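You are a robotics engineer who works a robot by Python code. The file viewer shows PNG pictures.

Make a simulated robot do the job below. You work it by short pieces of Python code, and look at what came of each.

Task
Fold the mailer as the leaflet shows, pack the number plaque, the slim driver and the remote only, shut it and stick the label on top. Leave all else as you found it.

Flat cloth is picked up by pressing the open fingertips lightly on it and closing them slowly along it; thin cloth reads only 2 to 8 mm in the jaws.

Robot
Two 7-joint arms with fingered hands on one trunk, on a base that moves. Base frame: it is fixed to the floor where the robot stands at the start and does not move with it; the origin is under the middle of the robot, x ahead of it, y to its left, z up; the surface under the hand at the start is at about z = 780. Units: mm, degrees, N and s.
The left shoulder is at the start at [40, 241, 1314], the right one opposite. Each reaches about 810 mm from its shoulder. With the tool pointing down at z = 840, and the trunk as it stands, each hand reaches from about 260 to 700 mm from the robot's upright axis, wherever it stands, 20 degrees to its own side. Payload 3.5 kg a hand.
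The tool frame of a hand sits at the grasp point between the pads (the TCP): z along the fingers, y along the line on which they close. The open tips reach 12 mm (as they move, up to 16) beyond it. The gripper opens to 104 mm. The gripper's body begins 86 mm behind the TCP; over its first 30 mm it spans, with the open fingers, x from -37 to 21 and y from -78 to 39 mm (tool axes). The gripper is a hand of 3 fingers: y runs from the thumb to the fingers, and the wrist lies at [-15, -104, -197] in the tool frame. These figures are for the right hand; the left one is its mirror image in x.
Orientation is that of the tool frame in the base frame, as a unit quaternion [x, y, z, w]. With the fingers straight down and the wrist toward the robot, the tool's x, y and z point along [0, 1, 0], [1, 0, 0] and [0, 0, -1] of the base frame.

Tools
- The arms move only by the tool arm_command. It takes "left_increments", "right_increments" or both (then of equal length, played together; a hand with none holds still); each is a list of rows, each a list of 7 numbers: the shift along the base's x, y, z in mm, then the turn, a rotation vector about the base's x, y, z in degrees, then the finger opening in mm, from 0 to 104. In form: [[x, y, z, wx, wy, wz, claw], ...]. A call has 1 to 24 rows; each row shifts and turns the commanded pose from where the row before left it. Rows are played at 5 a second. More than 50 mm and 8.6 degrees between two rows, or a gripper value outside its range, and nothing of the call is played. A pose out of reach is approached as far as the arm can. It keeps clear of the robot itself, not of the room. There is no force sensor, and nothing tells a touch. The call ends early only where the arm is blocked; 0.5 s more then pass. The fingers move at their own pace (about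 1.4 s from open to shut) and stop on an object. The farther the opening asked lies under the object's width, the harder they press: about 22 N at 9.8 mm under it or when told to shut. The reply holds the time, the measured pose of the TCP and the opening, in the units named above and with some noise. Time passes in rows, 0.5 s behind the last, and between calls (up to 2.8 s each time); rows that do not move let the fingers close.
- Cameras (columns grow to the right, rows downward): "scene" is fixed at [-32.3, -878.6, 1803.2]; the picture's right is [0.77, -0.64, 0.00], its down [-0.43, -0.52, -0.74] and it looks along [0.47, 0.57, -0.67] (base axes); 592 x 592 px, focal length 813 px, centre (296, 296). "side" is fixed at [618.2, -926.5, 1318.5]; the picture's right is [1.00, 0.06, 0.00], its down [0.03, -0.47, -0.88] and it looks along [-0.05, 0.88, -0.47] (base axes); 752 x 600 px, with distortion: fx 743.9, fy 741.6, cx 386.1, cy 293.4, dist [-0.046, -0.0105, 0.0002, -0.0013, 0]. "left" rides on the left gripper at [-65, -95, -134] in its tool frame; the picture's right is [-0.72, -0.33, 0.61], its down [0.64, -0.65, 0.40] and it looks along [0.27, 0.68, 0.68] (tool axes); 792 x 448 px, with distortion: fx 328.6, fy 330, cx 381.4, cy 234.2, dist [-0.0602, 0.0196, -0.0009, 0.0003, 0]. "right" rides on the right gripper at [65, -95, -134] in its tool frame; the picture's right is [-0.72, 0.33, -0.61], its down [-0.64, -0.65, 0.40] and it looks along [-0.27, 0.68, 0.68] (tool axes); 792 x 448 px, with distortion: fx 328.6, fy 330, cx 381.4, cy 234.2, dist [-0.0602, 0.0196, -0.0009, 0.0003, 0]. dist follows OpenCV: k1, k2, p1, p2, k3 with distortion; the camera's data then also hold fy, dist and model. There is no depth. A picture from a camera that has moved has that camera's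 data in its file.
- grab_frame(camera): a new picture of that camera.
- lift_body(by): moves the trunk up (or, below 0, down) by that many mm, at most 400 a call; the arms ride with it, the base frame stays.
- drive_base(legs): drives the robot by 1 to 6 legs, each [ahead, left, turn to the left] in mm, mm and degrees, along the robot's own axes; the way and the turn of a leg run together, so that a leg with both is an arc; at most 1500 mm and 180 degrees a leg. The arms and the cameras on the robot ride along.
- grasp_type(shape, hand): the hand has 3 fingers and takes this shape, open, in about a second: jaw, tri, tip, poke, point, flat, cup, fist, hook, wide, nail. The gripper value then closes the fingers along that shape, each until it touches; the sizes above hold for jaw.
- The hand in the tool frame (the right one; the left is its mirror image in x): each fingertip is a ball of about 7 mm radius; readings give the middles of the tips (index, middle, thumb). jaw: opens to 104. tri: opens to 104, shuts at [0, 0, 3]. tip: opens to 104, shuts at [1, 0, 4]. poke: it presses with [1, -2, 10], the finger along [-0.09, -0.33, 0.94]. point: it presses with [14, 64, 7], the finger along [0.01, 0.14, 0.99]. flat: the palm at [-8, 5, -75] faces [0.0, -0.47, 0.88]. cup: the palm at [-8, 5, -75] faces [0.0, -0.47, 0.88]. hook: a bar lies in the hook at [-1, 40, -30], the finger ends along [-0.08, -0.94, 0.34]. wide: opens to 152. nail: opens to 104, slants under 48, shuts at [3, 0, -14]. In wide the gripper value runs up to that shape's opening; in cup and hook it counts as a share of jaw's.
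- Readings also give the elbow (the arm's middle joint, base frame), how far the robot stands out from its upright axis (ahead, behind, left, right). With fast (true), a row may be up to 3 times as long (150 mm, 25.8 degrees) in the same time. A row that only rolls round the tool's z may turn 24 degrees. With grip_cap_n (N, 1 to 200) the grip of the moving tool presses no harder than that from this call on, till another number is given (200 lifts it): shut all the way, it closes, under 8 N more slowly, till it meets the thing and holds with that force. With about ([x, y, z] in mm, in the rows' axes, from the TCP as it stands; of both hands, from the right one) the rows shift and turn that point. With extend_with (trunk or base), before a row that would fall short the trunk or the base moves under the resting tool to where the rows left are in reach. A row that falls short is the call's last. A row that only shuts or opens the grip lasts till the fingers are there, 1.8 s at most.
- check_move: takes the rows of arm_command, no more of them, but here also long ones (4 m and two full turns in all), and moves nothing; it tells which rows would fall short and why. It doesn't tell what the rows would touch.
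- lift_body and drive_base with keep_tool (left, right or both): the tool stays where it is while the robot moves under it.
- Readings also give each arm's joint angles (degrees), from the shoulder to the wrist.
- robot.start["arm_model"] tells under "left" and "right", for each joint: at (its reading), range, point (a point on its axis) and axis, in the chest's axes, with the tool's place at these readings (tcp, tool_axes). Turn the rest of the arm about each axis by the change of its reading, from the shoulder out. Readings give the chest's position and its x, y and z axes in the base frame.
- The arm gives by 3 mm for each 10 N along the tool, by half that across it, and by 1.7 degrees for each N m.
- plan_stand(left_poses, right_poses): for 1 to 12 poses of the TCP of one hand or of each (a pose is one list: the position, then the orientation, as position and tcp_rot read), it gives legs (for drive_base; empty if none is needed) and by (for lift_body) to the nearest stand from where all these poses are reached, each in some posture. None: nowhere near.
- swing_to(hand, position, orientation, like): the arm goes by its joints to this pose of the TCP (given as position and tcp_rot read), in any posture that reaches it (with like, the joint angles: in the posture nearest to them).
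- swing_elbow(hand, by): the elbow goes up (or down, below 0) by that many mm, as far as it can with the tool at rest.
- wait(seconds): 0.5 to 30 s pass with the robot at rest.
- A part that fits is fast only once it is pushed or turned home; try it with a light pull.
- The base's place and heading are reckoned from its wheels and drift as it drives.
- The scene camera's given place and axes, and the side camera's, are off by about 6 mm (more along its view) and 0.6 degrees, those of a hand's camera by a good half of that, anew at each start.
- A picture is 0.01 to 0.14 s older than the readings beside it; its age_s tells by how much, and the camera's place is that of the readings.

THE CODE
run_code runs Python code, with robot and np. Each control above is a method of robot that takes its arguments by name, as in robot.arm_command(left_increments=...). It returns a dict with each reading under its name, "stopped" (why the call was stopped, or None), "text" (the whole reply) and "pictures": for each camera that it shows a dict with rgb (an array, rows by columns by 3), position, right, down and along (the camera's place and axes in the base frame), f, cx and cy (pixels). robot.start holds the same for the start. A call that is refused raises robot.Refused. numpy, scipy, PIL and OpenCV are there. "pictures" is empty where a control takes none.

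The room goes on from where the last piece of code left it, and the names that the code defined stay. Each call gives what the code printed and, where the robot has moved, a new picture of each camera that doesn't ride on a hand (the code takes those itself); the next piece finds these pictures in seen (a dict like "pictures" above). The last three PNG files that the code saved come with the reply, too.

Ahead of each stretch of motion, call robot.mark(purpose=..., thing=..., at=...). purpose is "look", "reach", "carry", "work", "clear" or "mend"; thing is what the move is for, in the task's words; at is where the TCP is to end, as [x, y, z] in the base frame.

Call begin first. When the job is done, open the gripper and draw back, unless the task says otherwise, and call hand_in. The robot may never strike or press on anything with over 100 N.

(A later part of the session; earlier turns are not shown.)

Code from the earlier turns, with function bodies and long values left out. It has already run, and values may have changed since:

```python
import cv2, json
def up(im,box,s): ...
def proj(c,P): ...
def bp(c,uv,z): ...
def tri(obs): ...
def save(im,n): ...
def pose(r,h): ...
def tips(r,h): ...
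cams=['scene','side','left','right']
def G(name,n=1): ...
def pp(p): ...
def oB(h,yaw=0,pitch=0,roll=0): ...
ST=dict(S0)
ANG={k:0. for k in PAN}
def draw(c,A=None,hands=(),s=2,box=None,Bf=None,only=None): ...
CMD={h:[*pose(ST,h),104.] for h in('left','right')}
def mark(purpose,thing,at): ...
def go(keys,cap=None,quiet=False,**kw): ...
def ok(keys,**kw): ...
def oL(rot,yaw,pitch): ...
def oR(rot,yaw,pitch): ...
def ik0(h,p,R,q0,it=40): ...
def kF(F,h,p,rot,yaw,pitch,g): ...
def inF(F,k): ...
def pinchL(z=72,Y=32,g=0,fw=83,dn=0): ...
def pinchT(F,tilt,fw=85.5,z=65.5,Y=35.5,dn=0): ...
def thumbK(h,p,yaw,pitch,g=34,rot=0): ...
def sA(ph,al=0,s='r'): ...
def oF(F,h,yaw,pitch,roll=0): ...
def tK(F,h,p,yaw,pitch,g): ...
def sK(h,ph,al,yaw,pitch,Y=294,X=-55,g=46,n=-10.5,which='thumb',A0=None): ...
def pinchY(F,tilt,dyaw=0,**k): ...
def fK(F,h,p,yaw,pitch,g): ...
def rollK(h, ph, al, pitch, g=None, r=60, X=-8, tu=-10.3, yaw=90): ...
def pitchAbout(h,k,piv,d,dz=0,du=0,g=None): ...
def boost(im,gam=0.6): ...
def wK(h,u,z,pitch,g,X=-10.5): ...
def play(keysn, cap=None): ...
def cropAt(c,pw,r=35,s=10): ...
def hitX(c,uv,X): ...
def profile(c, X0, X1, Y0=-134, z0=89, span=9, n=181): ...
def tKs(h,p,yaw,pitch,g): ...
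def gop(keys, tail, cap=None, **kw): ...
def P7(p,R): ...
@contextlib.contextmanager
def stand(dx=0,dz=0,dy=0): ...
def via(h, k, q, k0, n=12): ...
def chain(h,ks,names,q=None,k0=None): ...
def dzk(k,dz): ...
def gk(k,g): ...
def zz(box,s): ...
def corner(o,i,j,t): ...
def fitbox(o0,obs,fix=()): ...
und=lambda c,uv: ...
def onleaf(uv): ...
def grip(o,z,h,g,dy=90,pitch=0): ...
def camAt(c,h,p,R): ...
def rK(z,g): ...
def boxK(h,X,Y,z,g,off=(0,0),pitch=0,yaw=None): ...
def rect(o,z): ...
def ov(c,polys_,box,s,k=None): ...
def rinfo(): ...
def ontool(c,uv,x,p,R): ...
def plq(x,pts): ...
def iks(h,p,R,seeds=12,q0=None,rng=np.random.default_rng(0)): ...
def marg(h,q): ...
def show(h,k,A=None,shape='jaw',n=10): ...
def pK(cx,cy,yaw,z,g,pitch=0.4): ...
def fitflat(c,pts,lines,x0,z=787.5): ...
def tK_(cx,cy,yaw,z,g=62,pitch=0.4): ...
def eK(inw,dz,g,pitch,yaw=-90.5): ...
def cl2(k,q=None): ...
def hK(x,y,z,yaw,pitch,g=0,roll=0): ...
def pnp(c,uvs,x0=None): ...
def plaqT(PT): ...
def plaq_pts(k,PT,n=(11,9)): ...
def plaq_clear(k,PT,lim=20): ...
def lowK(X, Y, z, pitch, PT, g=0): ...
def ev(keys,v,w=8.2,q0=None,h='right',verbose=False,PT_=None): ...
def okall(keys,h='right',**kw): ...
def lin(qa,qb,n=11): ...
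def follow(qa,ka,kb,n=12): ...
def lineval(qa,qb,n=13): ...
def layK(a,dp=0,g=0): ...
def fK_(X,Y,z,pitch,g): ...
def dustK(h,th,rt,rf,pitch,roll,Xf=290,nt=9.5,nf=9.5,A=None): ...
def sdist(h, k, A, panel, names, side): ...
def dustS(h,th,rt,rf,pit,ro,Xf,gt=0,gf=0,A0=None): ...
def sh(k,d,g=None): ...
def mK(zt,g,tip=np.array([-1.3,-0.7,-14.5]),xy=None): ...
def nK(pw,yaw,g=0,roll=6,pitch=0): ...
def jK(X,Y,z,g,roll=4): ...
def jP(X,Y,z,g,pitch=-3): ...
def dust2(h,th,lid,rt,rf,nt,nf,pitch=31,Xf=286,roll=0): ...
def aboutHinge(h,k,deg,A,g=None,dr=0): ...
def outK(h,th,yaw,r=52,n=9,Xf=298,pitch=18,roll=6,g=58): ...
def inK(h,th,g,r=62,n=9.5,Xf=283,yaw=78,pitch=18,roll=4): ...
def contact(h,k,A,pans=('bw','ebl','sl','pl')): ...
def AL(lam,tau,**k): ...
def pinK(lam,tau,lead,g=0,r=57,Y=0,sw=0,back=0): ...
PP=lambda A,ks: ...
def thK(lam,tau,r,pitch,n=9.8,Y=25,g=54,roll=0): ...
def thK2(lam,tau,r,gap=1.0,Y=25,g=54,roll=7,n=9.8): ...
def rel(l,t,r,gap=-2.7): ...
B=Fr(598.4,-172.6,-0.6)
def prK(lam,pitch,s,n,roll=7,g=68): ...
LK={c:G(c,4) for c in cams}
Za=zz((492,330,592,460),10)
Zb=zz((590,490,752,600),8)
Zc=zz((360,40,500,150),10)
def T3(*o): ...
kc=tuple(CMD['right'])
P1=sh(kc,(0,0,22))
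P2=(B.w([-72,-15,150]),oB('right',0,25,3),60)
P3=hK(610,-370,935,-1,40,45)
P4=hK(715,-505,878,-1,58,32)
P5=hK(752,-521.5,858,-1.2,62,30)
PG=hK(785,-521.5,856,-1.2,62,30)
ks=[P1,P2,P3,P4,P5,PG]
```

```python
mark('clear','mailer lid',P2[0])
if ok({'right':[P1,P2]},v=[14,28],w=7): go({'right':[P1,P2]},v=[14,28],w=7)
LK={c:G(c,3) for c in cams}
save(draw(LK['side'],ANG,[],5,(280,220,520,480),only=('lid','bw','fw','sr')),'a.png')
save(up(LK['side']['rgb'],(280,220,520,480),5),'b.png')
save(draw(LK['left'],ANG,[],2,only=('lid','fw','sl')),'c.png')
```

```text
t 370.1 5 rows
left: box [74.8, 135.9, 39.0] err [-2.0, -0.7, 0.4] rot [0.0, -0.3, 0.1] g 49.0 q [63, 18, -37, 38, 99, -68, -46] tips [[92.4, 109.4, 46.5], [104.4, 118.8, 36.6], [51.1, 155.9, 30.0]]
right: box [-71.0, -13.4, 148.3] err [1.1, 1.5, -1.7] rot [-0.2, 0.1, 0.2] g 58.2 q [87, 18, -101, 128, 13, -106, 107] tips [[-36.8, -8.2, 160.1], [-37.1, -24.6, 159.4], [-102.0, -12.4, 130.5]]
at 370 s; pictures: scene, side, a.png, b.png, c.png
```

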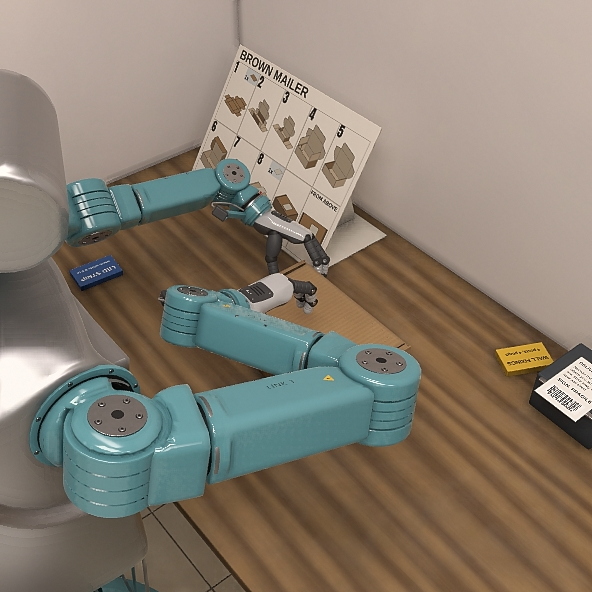

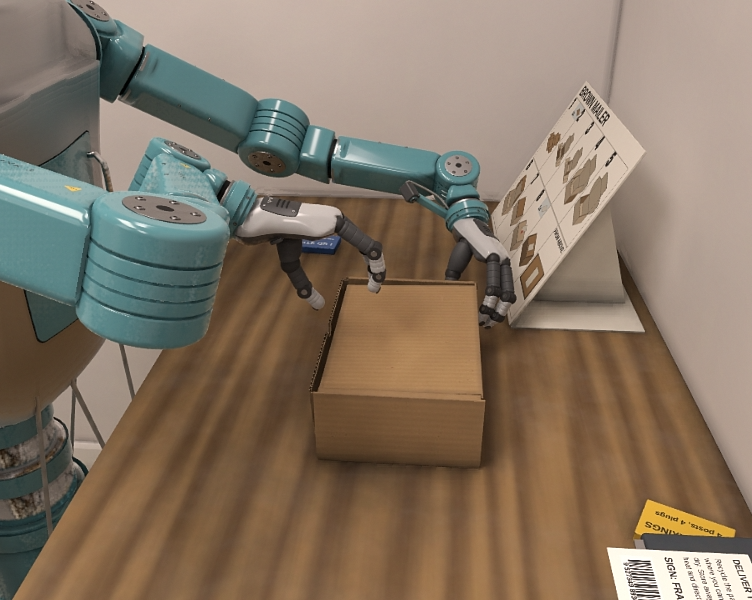

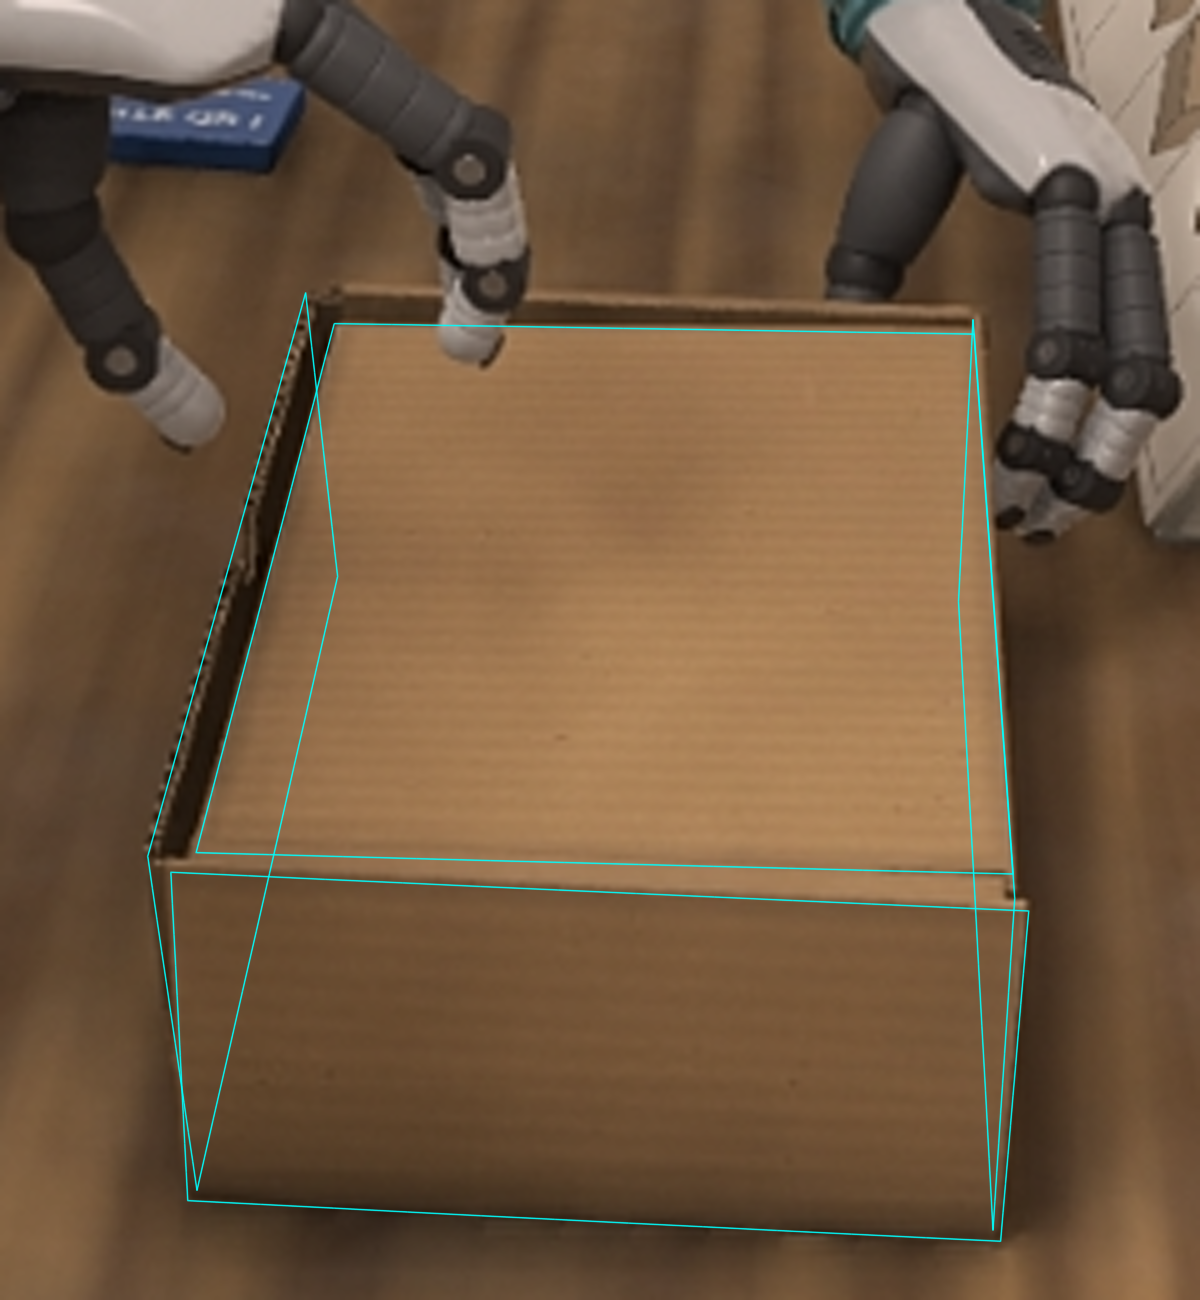

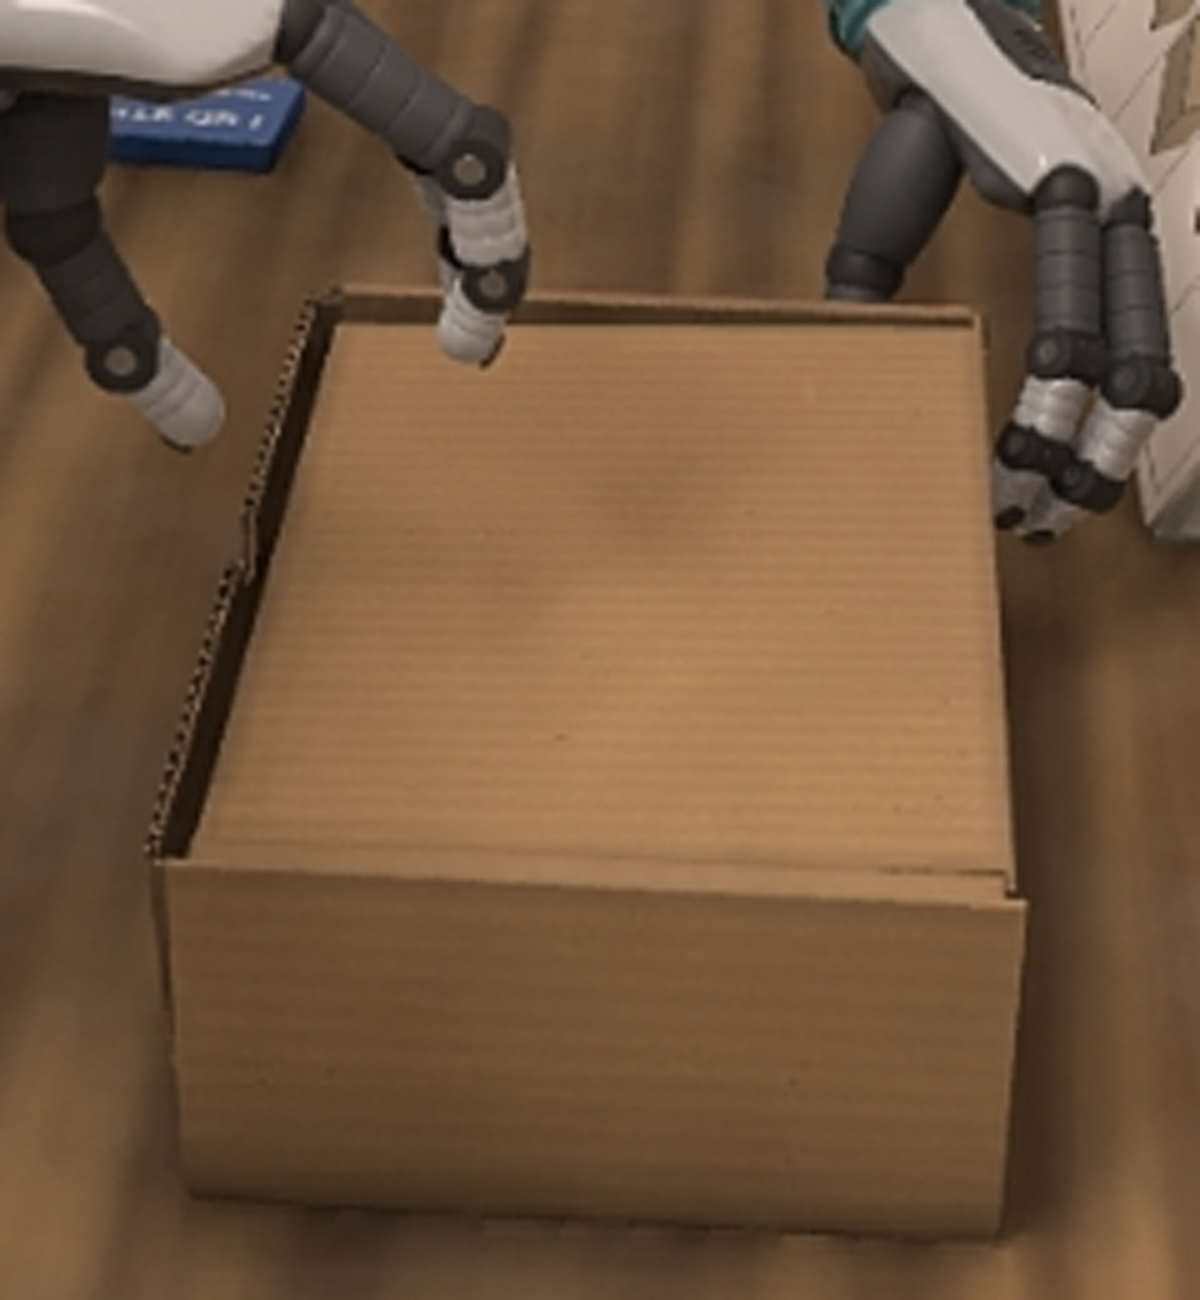

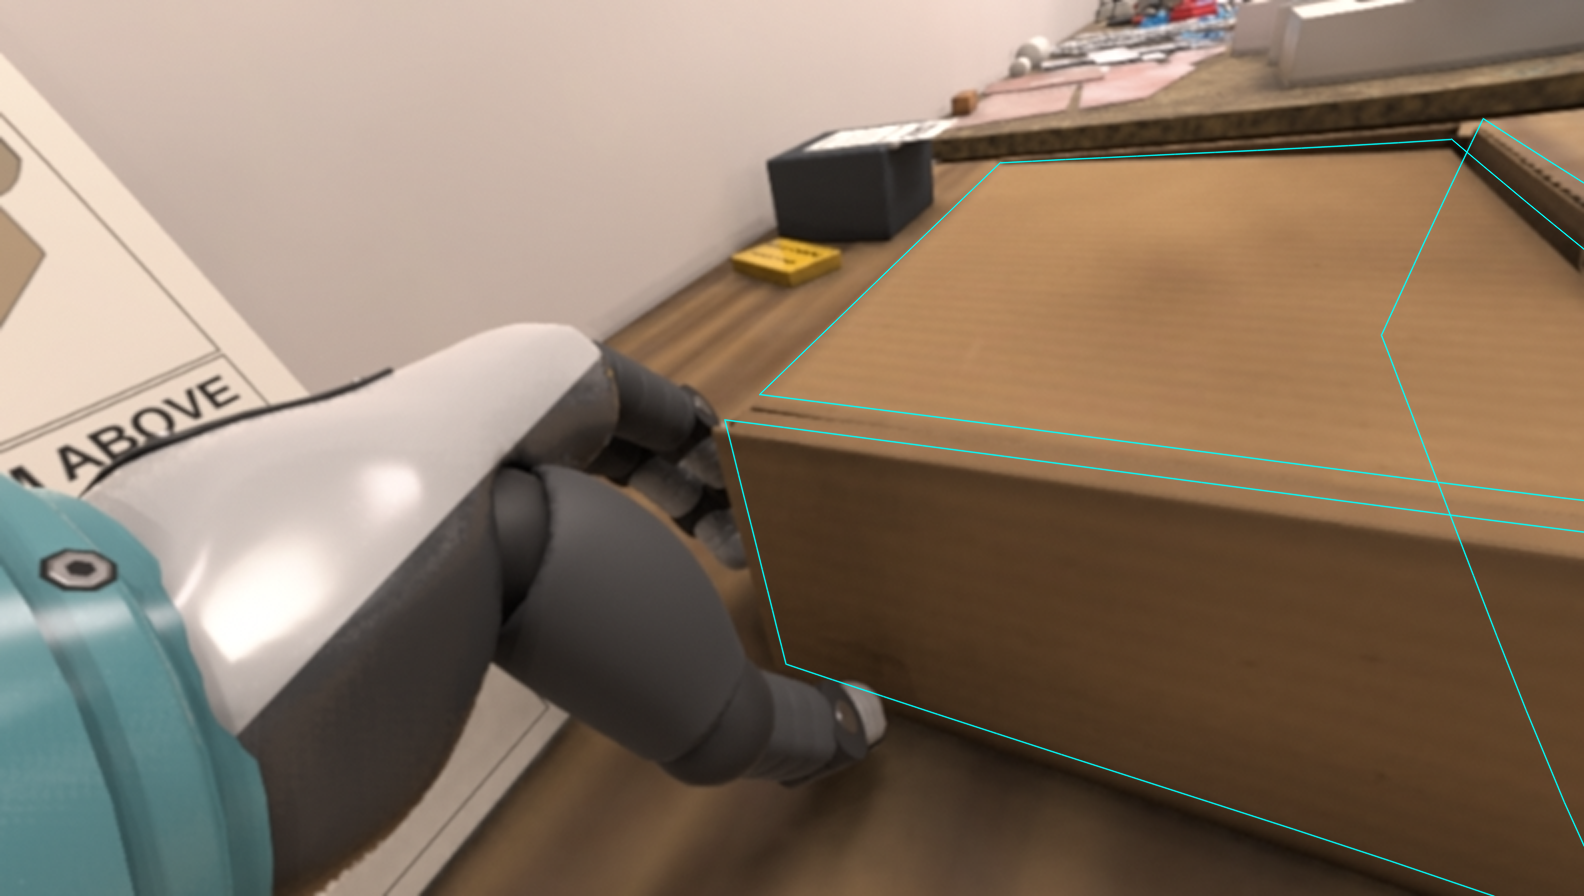

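```python
ANG['lid']=91.0
ks=[P3,P4,P5]
mark('reach','label',PG[0])
if ok({'right':ks},v=[45,40,24],w=7): go({'right':ks},v=[45,40,24],w=7)
LK={c:G(c,3) for c in cams}
LAB0=np.array([[776.4,-483,854.6],[891,-485.6,854.8],[889.4,-562,854.8],[774.8,-559.8,854.6]])
save(ov(LK['right'],[LAB0],(0,0,792,448),2),'a.png')
print(pp(pose(ST,'right')[0]),pp(tips(ST,'right')))
```

```text
t 373.0 12 rows
left: box [74.9, 135.9, 39.2] err [-1.9, -0.7, 0.6] rot [0.0, -0.3, 0.1] g 49.0 q [63, 18, -37, 38, 99, -68, -46] tips [[92.5, 109.4, 46.7], [104.5, 118.8, 36.8], [51.2, 155.9, 30.2]]
right: box [157.3, -344.7, 77.4] err [0.1, 2.6, -0.6] rot [-0.0, 0.1, 0.1] g 29.2 q [76, 46, -115, 71, -58, -61, 155] tips [[171.3, -339.1, 94.6], [171.4, -355.6, 96.0], [150.1, -345.2, 56.9]]
[752.1, -518.9, 857.4] [[766.2, -513.5, 874.6], [766.1, -529.9, 876.0], [744.9, -519.4, 836.9]]
at 373 s; pictures: scene, side, a.png
```

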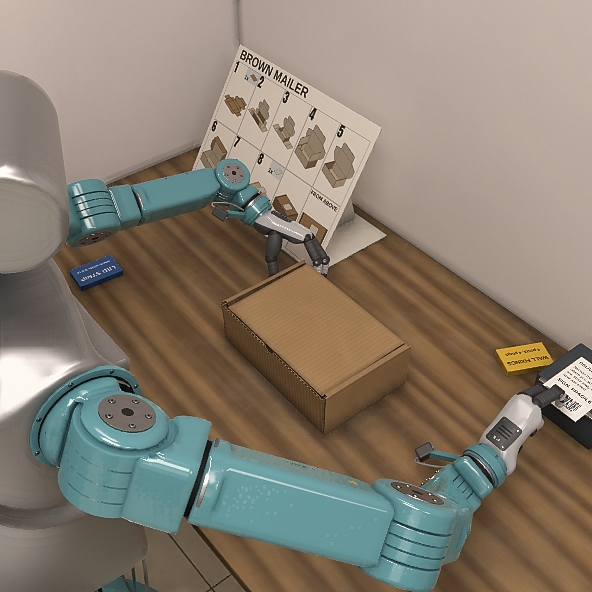

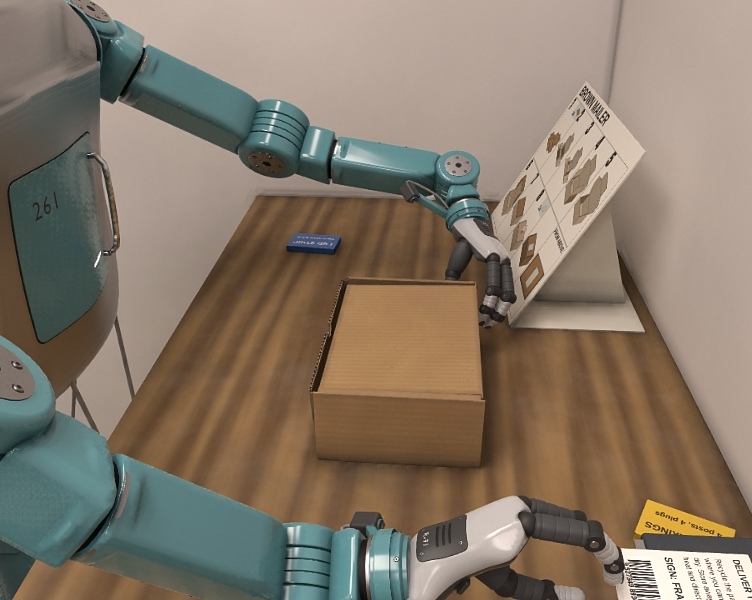

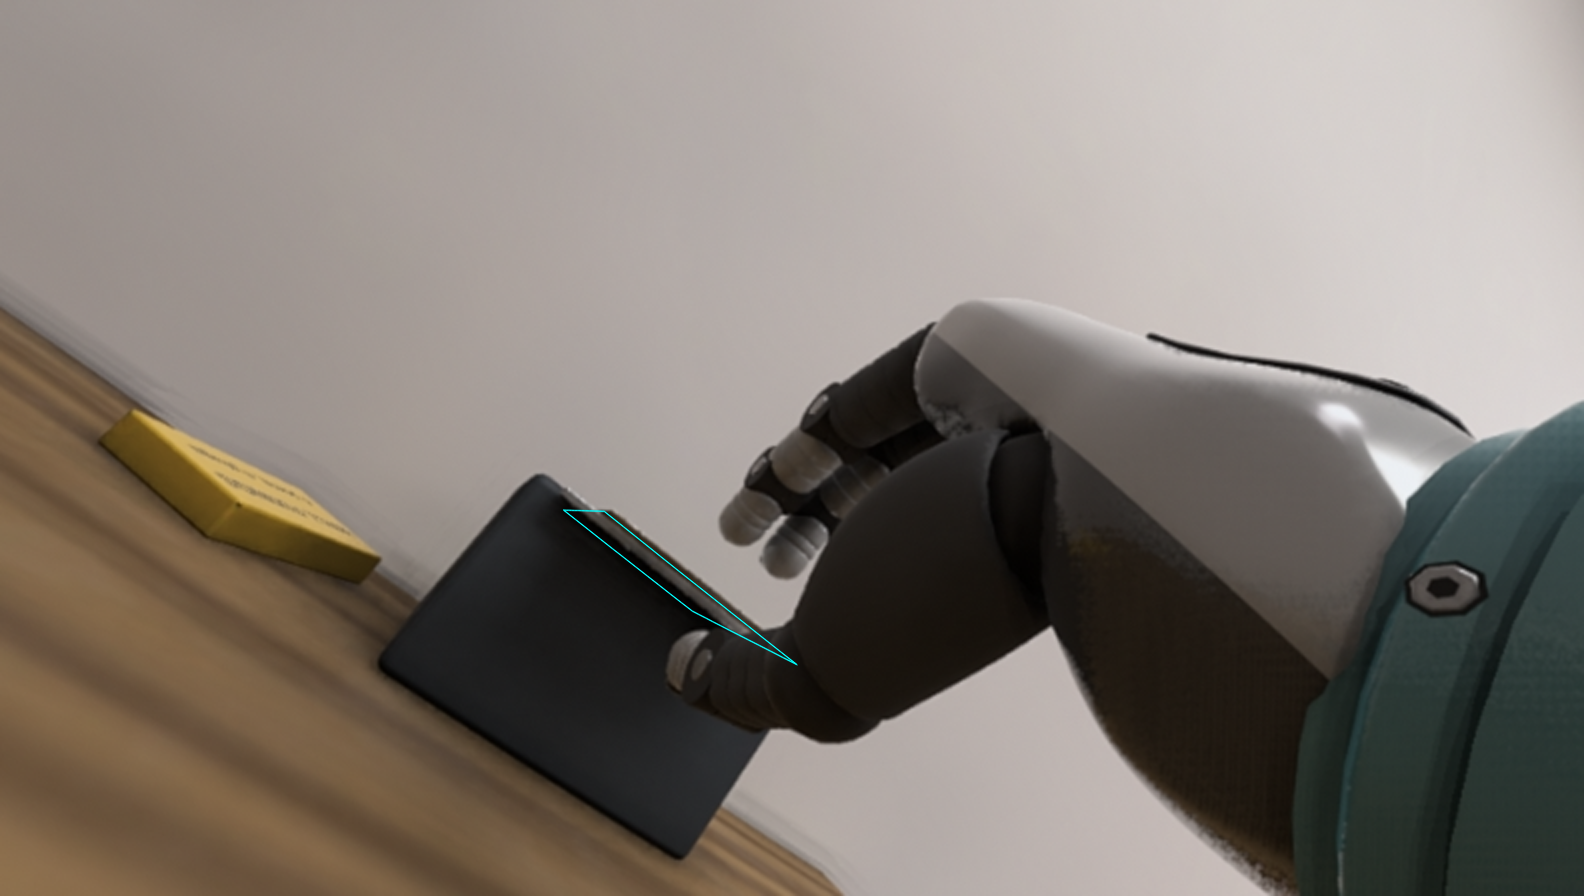

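```python
def circ(im,c,P,r,box,s,col=(0,255,0)):
    q=(proj(c,P)-np.array(box[:2])+.5)*s-.5; rr=r*c['f']/((P-c['position'])@c['along'])*s
    cv2.circle(im,(int(q[0]),int(q[1])),int(rr),col,1,cv2.LINE_AA)
tp=tips(ST,'right')
for c,box,s,f,gm in (('right',(250,220,430,370),8,'a',.7),('side',(520,490,700,600),8,'b',1),('scene',(500,350,592,450),12,'c',1)):
    im=ov(LK[c],[LAB0],box,s,gm)
    for P in tp: circ(im,LK[c],P,7.3,box,s)
    save(im,f+'.png')
```

```text
at 373 s; pictures: a.png, b.png, c.png
```

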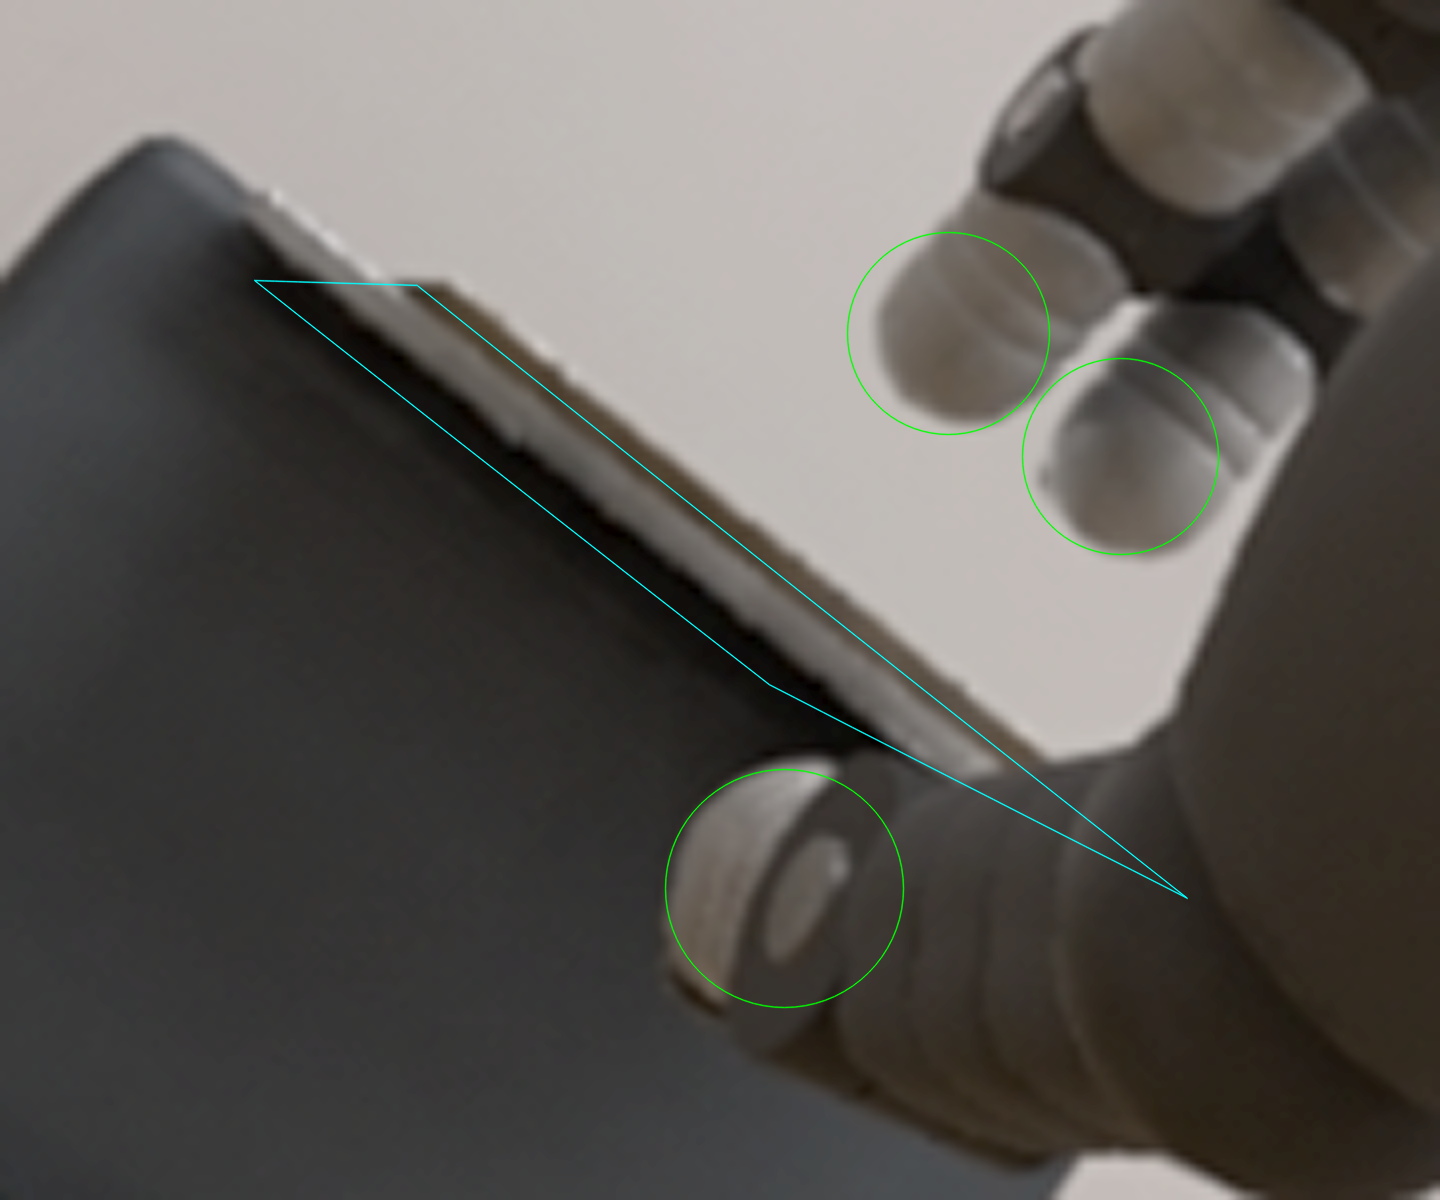

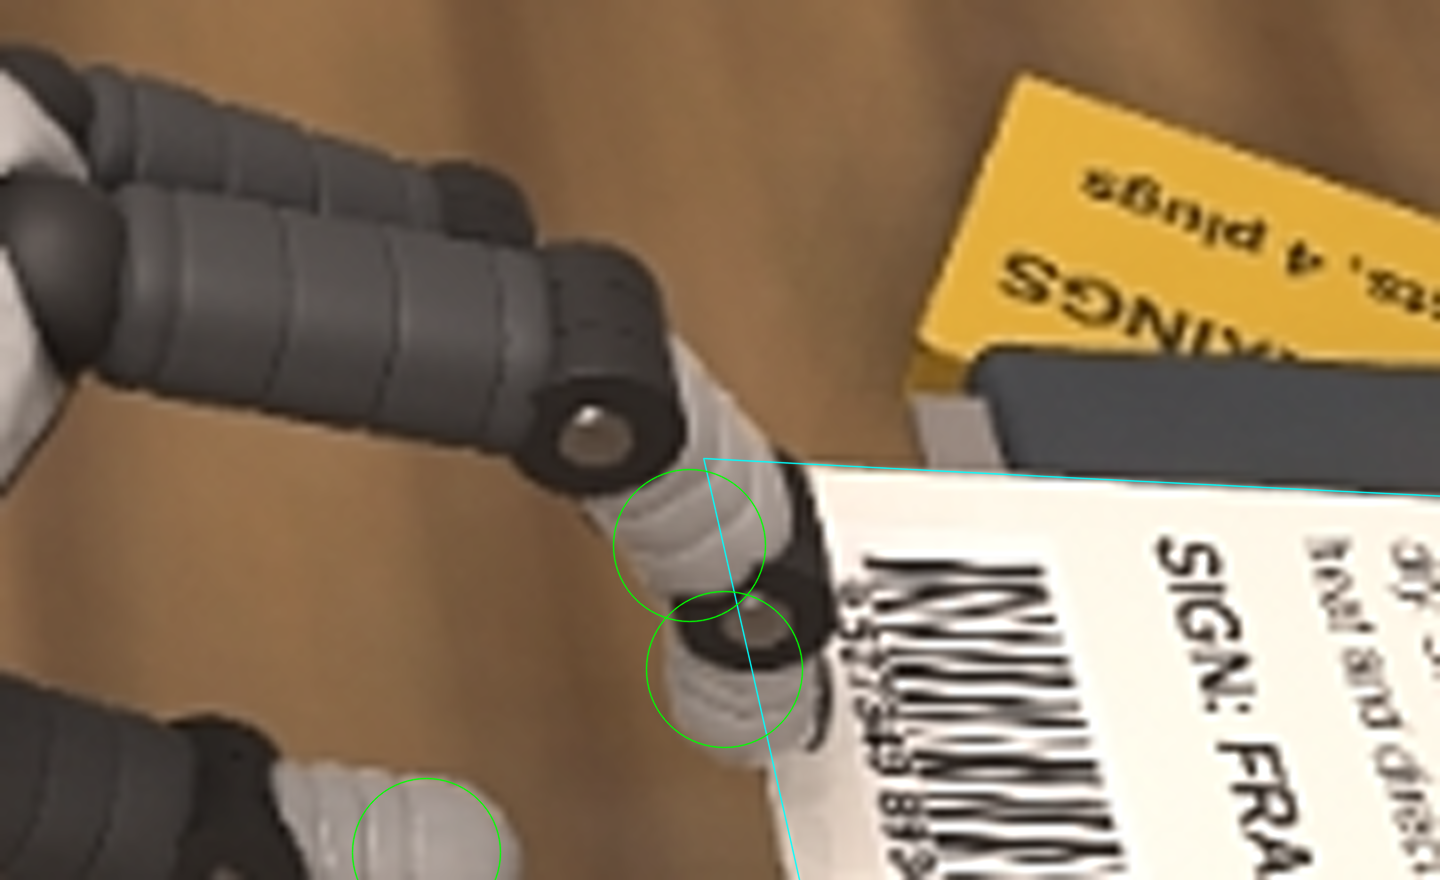

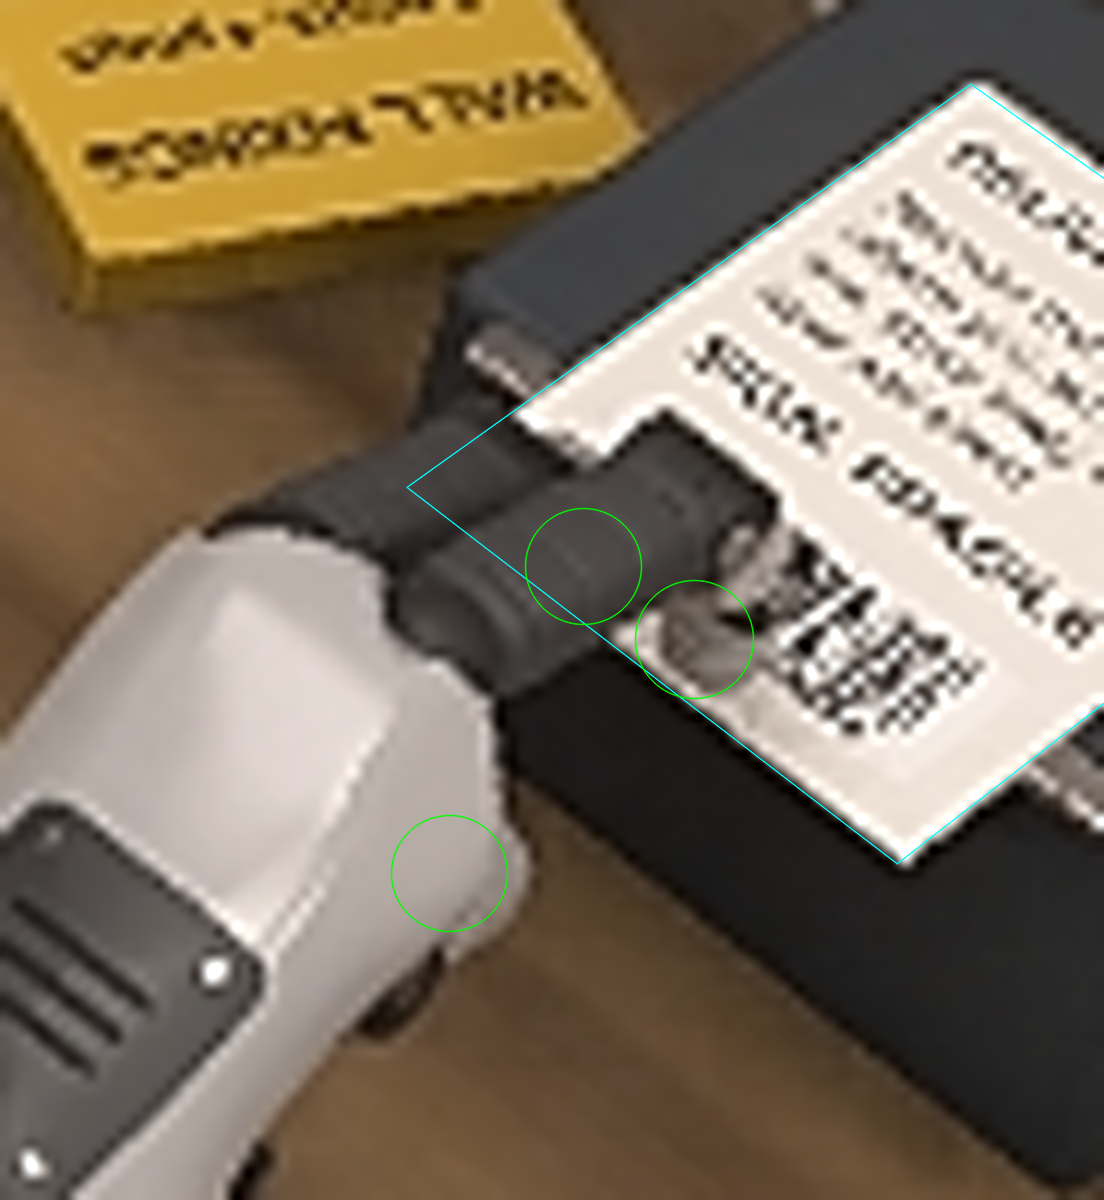

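```python
PG=hK(786,-522,856,-1.2,62,22)
mark('reach','label',PG[0])
go({'right':[PG]},v=10,w=7,gs=3)
play({'right':[((PG[0],PG[1],0),1),((PG[0],PG[1],0),1)]},cap=12)
LK={c:G(c,3) for c in cams}
tp=tips(ST,'right')
for c,box,s,f,gm in (('right',(250,220,430,370),8,'a',.7),('side',(572,490,752,600),8,'b',1),('scene',(500,330,592,450),10,'c',1)):
    im=ov(LK[c],[LAB0],box,s,gm)
    save(im,f+'.png')
```

```text
t 374.5 5 rows
left: box [75.0, 136.1, 39.2] err [-1.8, -0.5, 0.6] rot [0.0, -0.3, 0.1] g 49.6 q [63, 18, -37, 38, 99, -68, -46] tips [[92.6, 109.6, 46.7], [104.6, 119.0, 36.8], [51.3, 156.1, 30.2]]
right: box [192.0, -348.4, 77.0] err [0.7, -1.0, 1.0] rot [-0.1, 0.0, 0.0] g 24.2 q [76, 40, -116, 58, -58, -57, 161] tips [[204.1, -342.0, 91.8], [203.6, -358.8, 90.8], [184.7, -347.9, 59.8]]
t 376.3
left: box [74.7, 136.2, 39.3] err [-2.1, -0.4, 0.7] rot [0.0, -0.3, 0.1] g 49.6 q [63, 18, -37, 38, 99, -68, -46] tips [[92.3, 109.7, 46.8], [104.3, 119.1, 36.9], [51.0, 156.2, 30.3]]
right: box [191.0, -347.4, 76.2] err [-0.2, 0.0, 0.2] rot [-0.1, -0.4, -0.0] g 1.1 q [76, 40, -116, 58, -58, -57, 161] tips [[197.6, -342.8, 79.5], [197.7, -358.8, 81.7], [189.9, -348.0, 70.0]]
at 376 s; pictures: scene, side, a.png, b.png, c.png
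```

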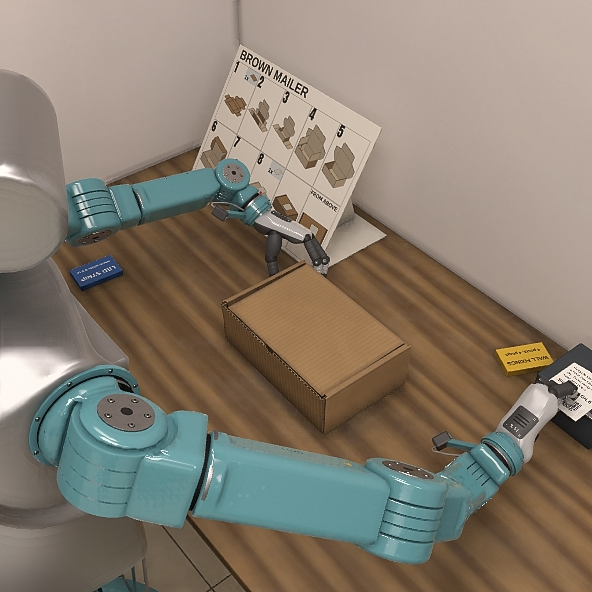

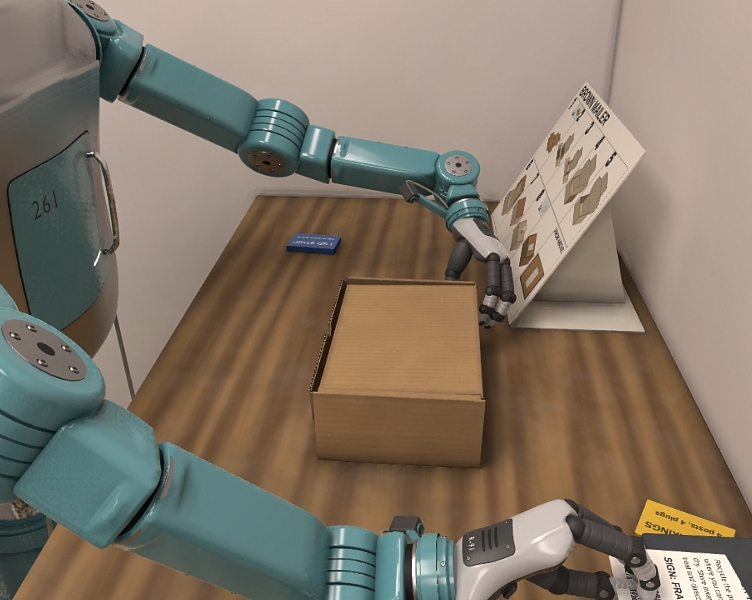

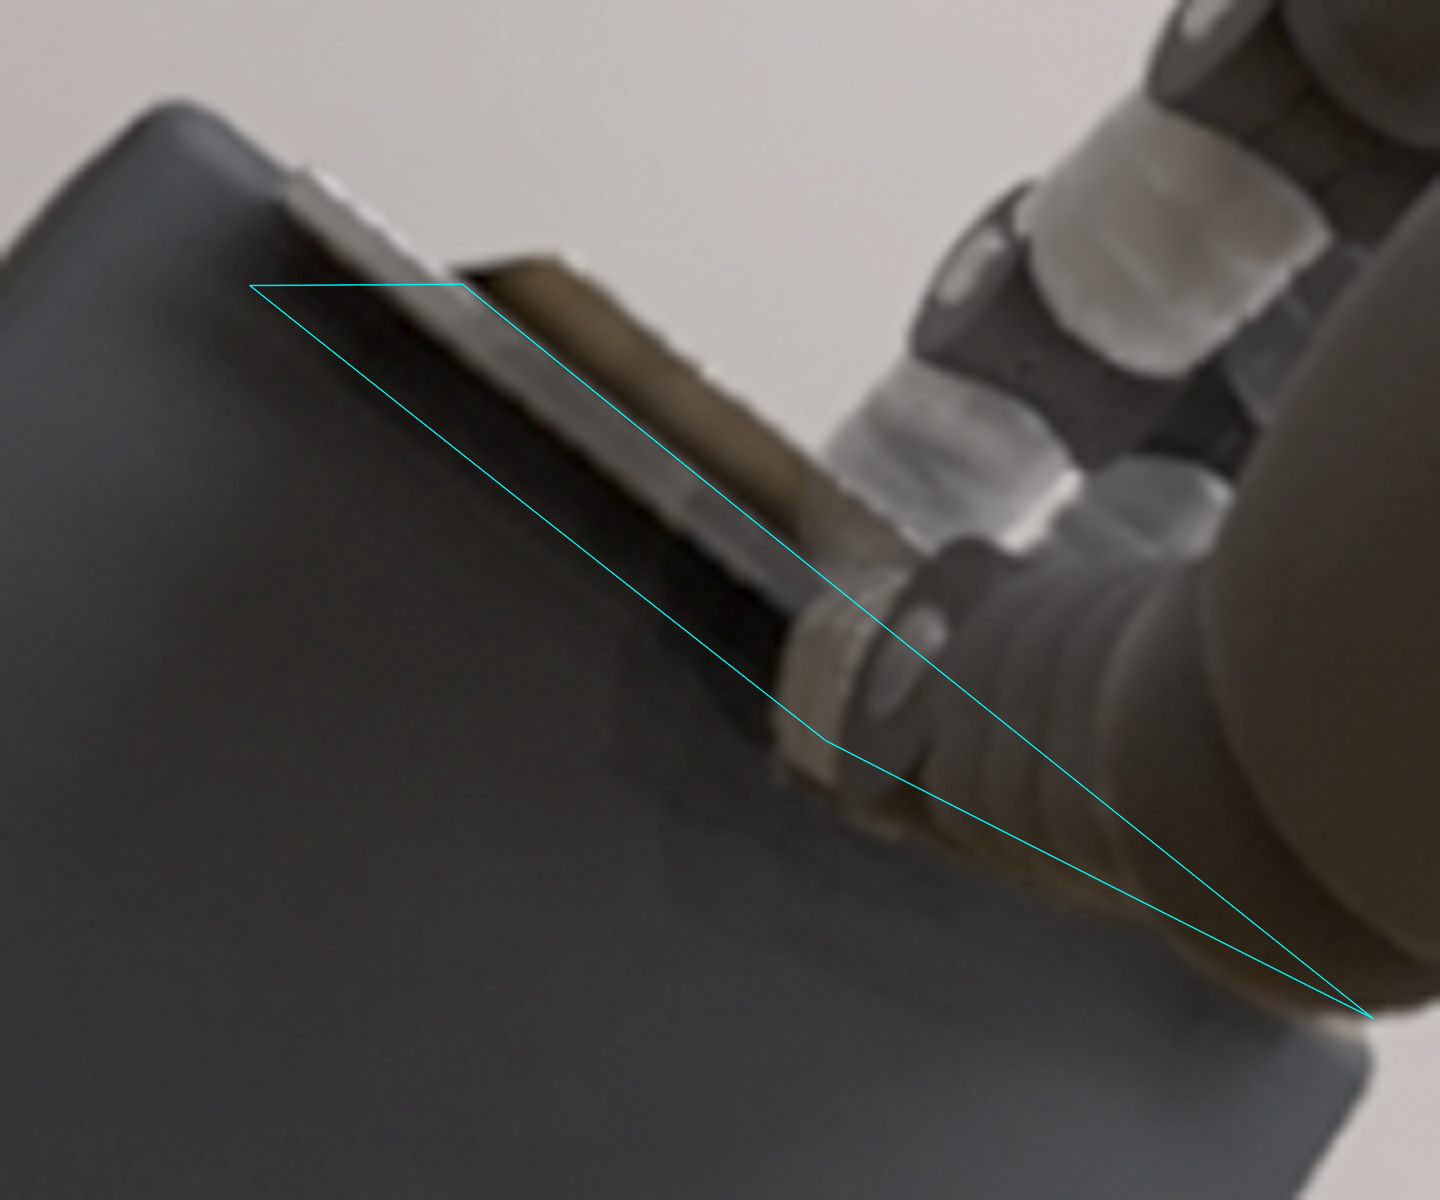

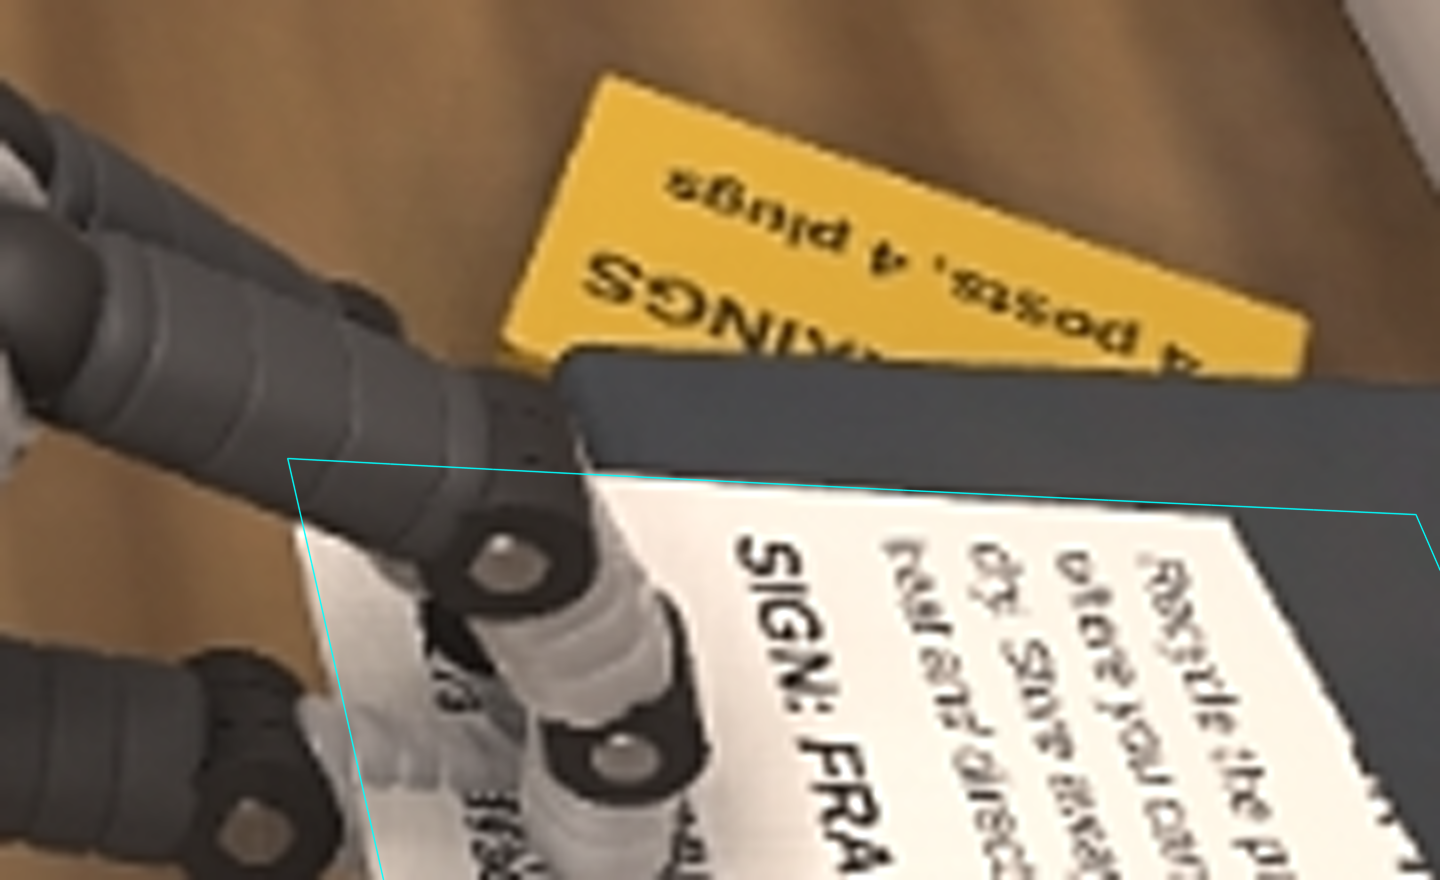

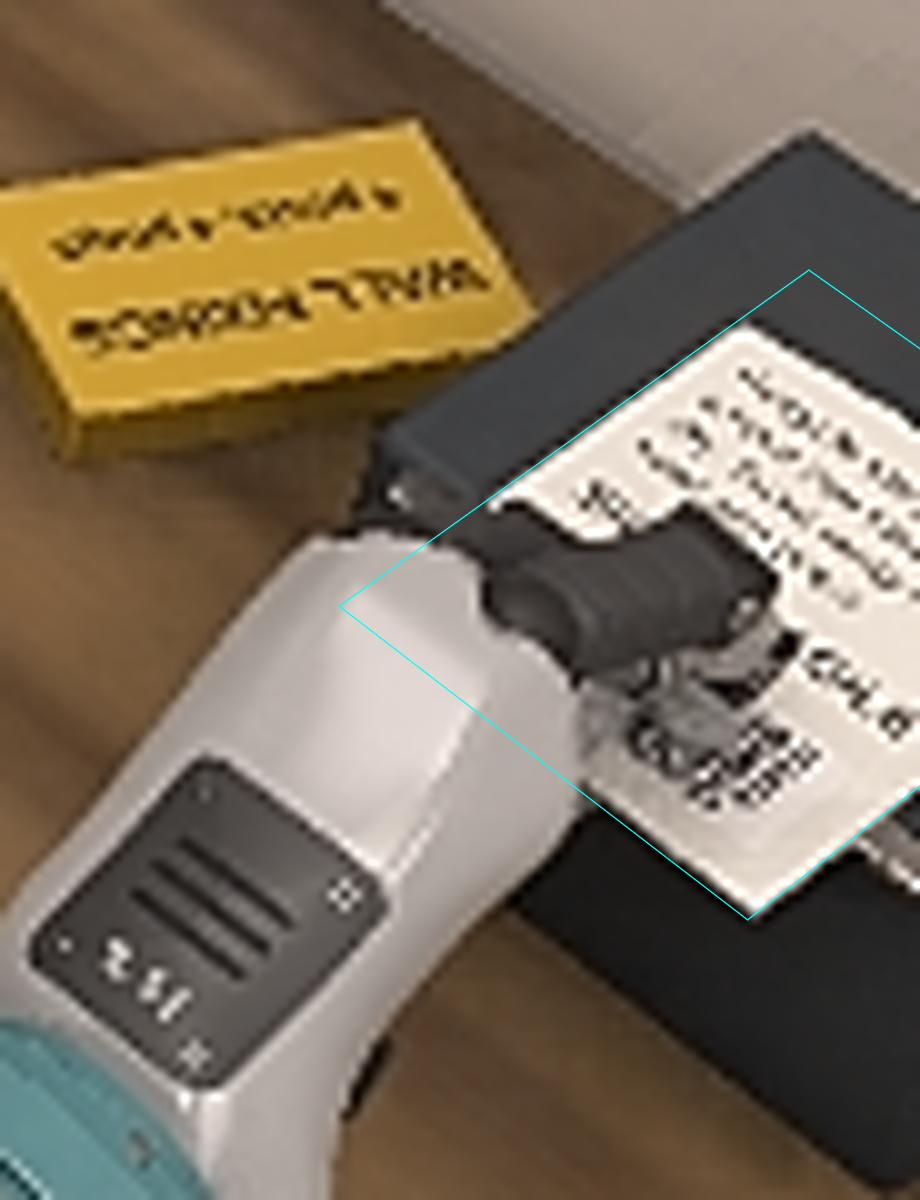

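```python
L1=hK(783,-522,870,-1.2,62,0); L2=hK(768,-515,905,-1.2,62,0); L3=hK(745,-495,935,-1.2,62,0)
mark('carry','label',B.w([-45,-20,112]))
if ok({'right':[L1,L2,L3]},v=[6,13,18],w=7): go({'right':[L1,L2,L3]},v=[6,13,18],w=7)
LK={c:G(c,3) for c in cams}
save(up(LK['right']['rgb'],(0,0,792,448),2),'a.png'); save(up(LK['side']['rgb'],(532,400,752,600),6),'b.png'); save(up(LK['scene']['rgb'],(470,290,592,450),8),'c.png')
```

```text
t 378.4 9 rows
left: box [74.9, 136.0, 39.1] err [-1.9, -0.6, 0.5] rot [0.0, -0.3, 0.1] g 49.1 q [63, 18, -37, 38, 99, -68, -46] tips [[92.5, 109.5, 46.6], [104.5, 118.9, 36.7], [51.2, 156.0, 30.1]]
right: box [151.2, -321.0, 154.9] err [1.2, -0.2, -0.1] rot [-0.1, 0.1, 0.1] g 0.6 q [86, 53, -114, 89, -49, -59, 140] tips [[156.5, -315.9, 157.8], [156.6, -332.0, 158.3], [150.2, -321.8, 149.2]]
at 378 s; pictures: scene, side, a.png, b.png, c.png
```

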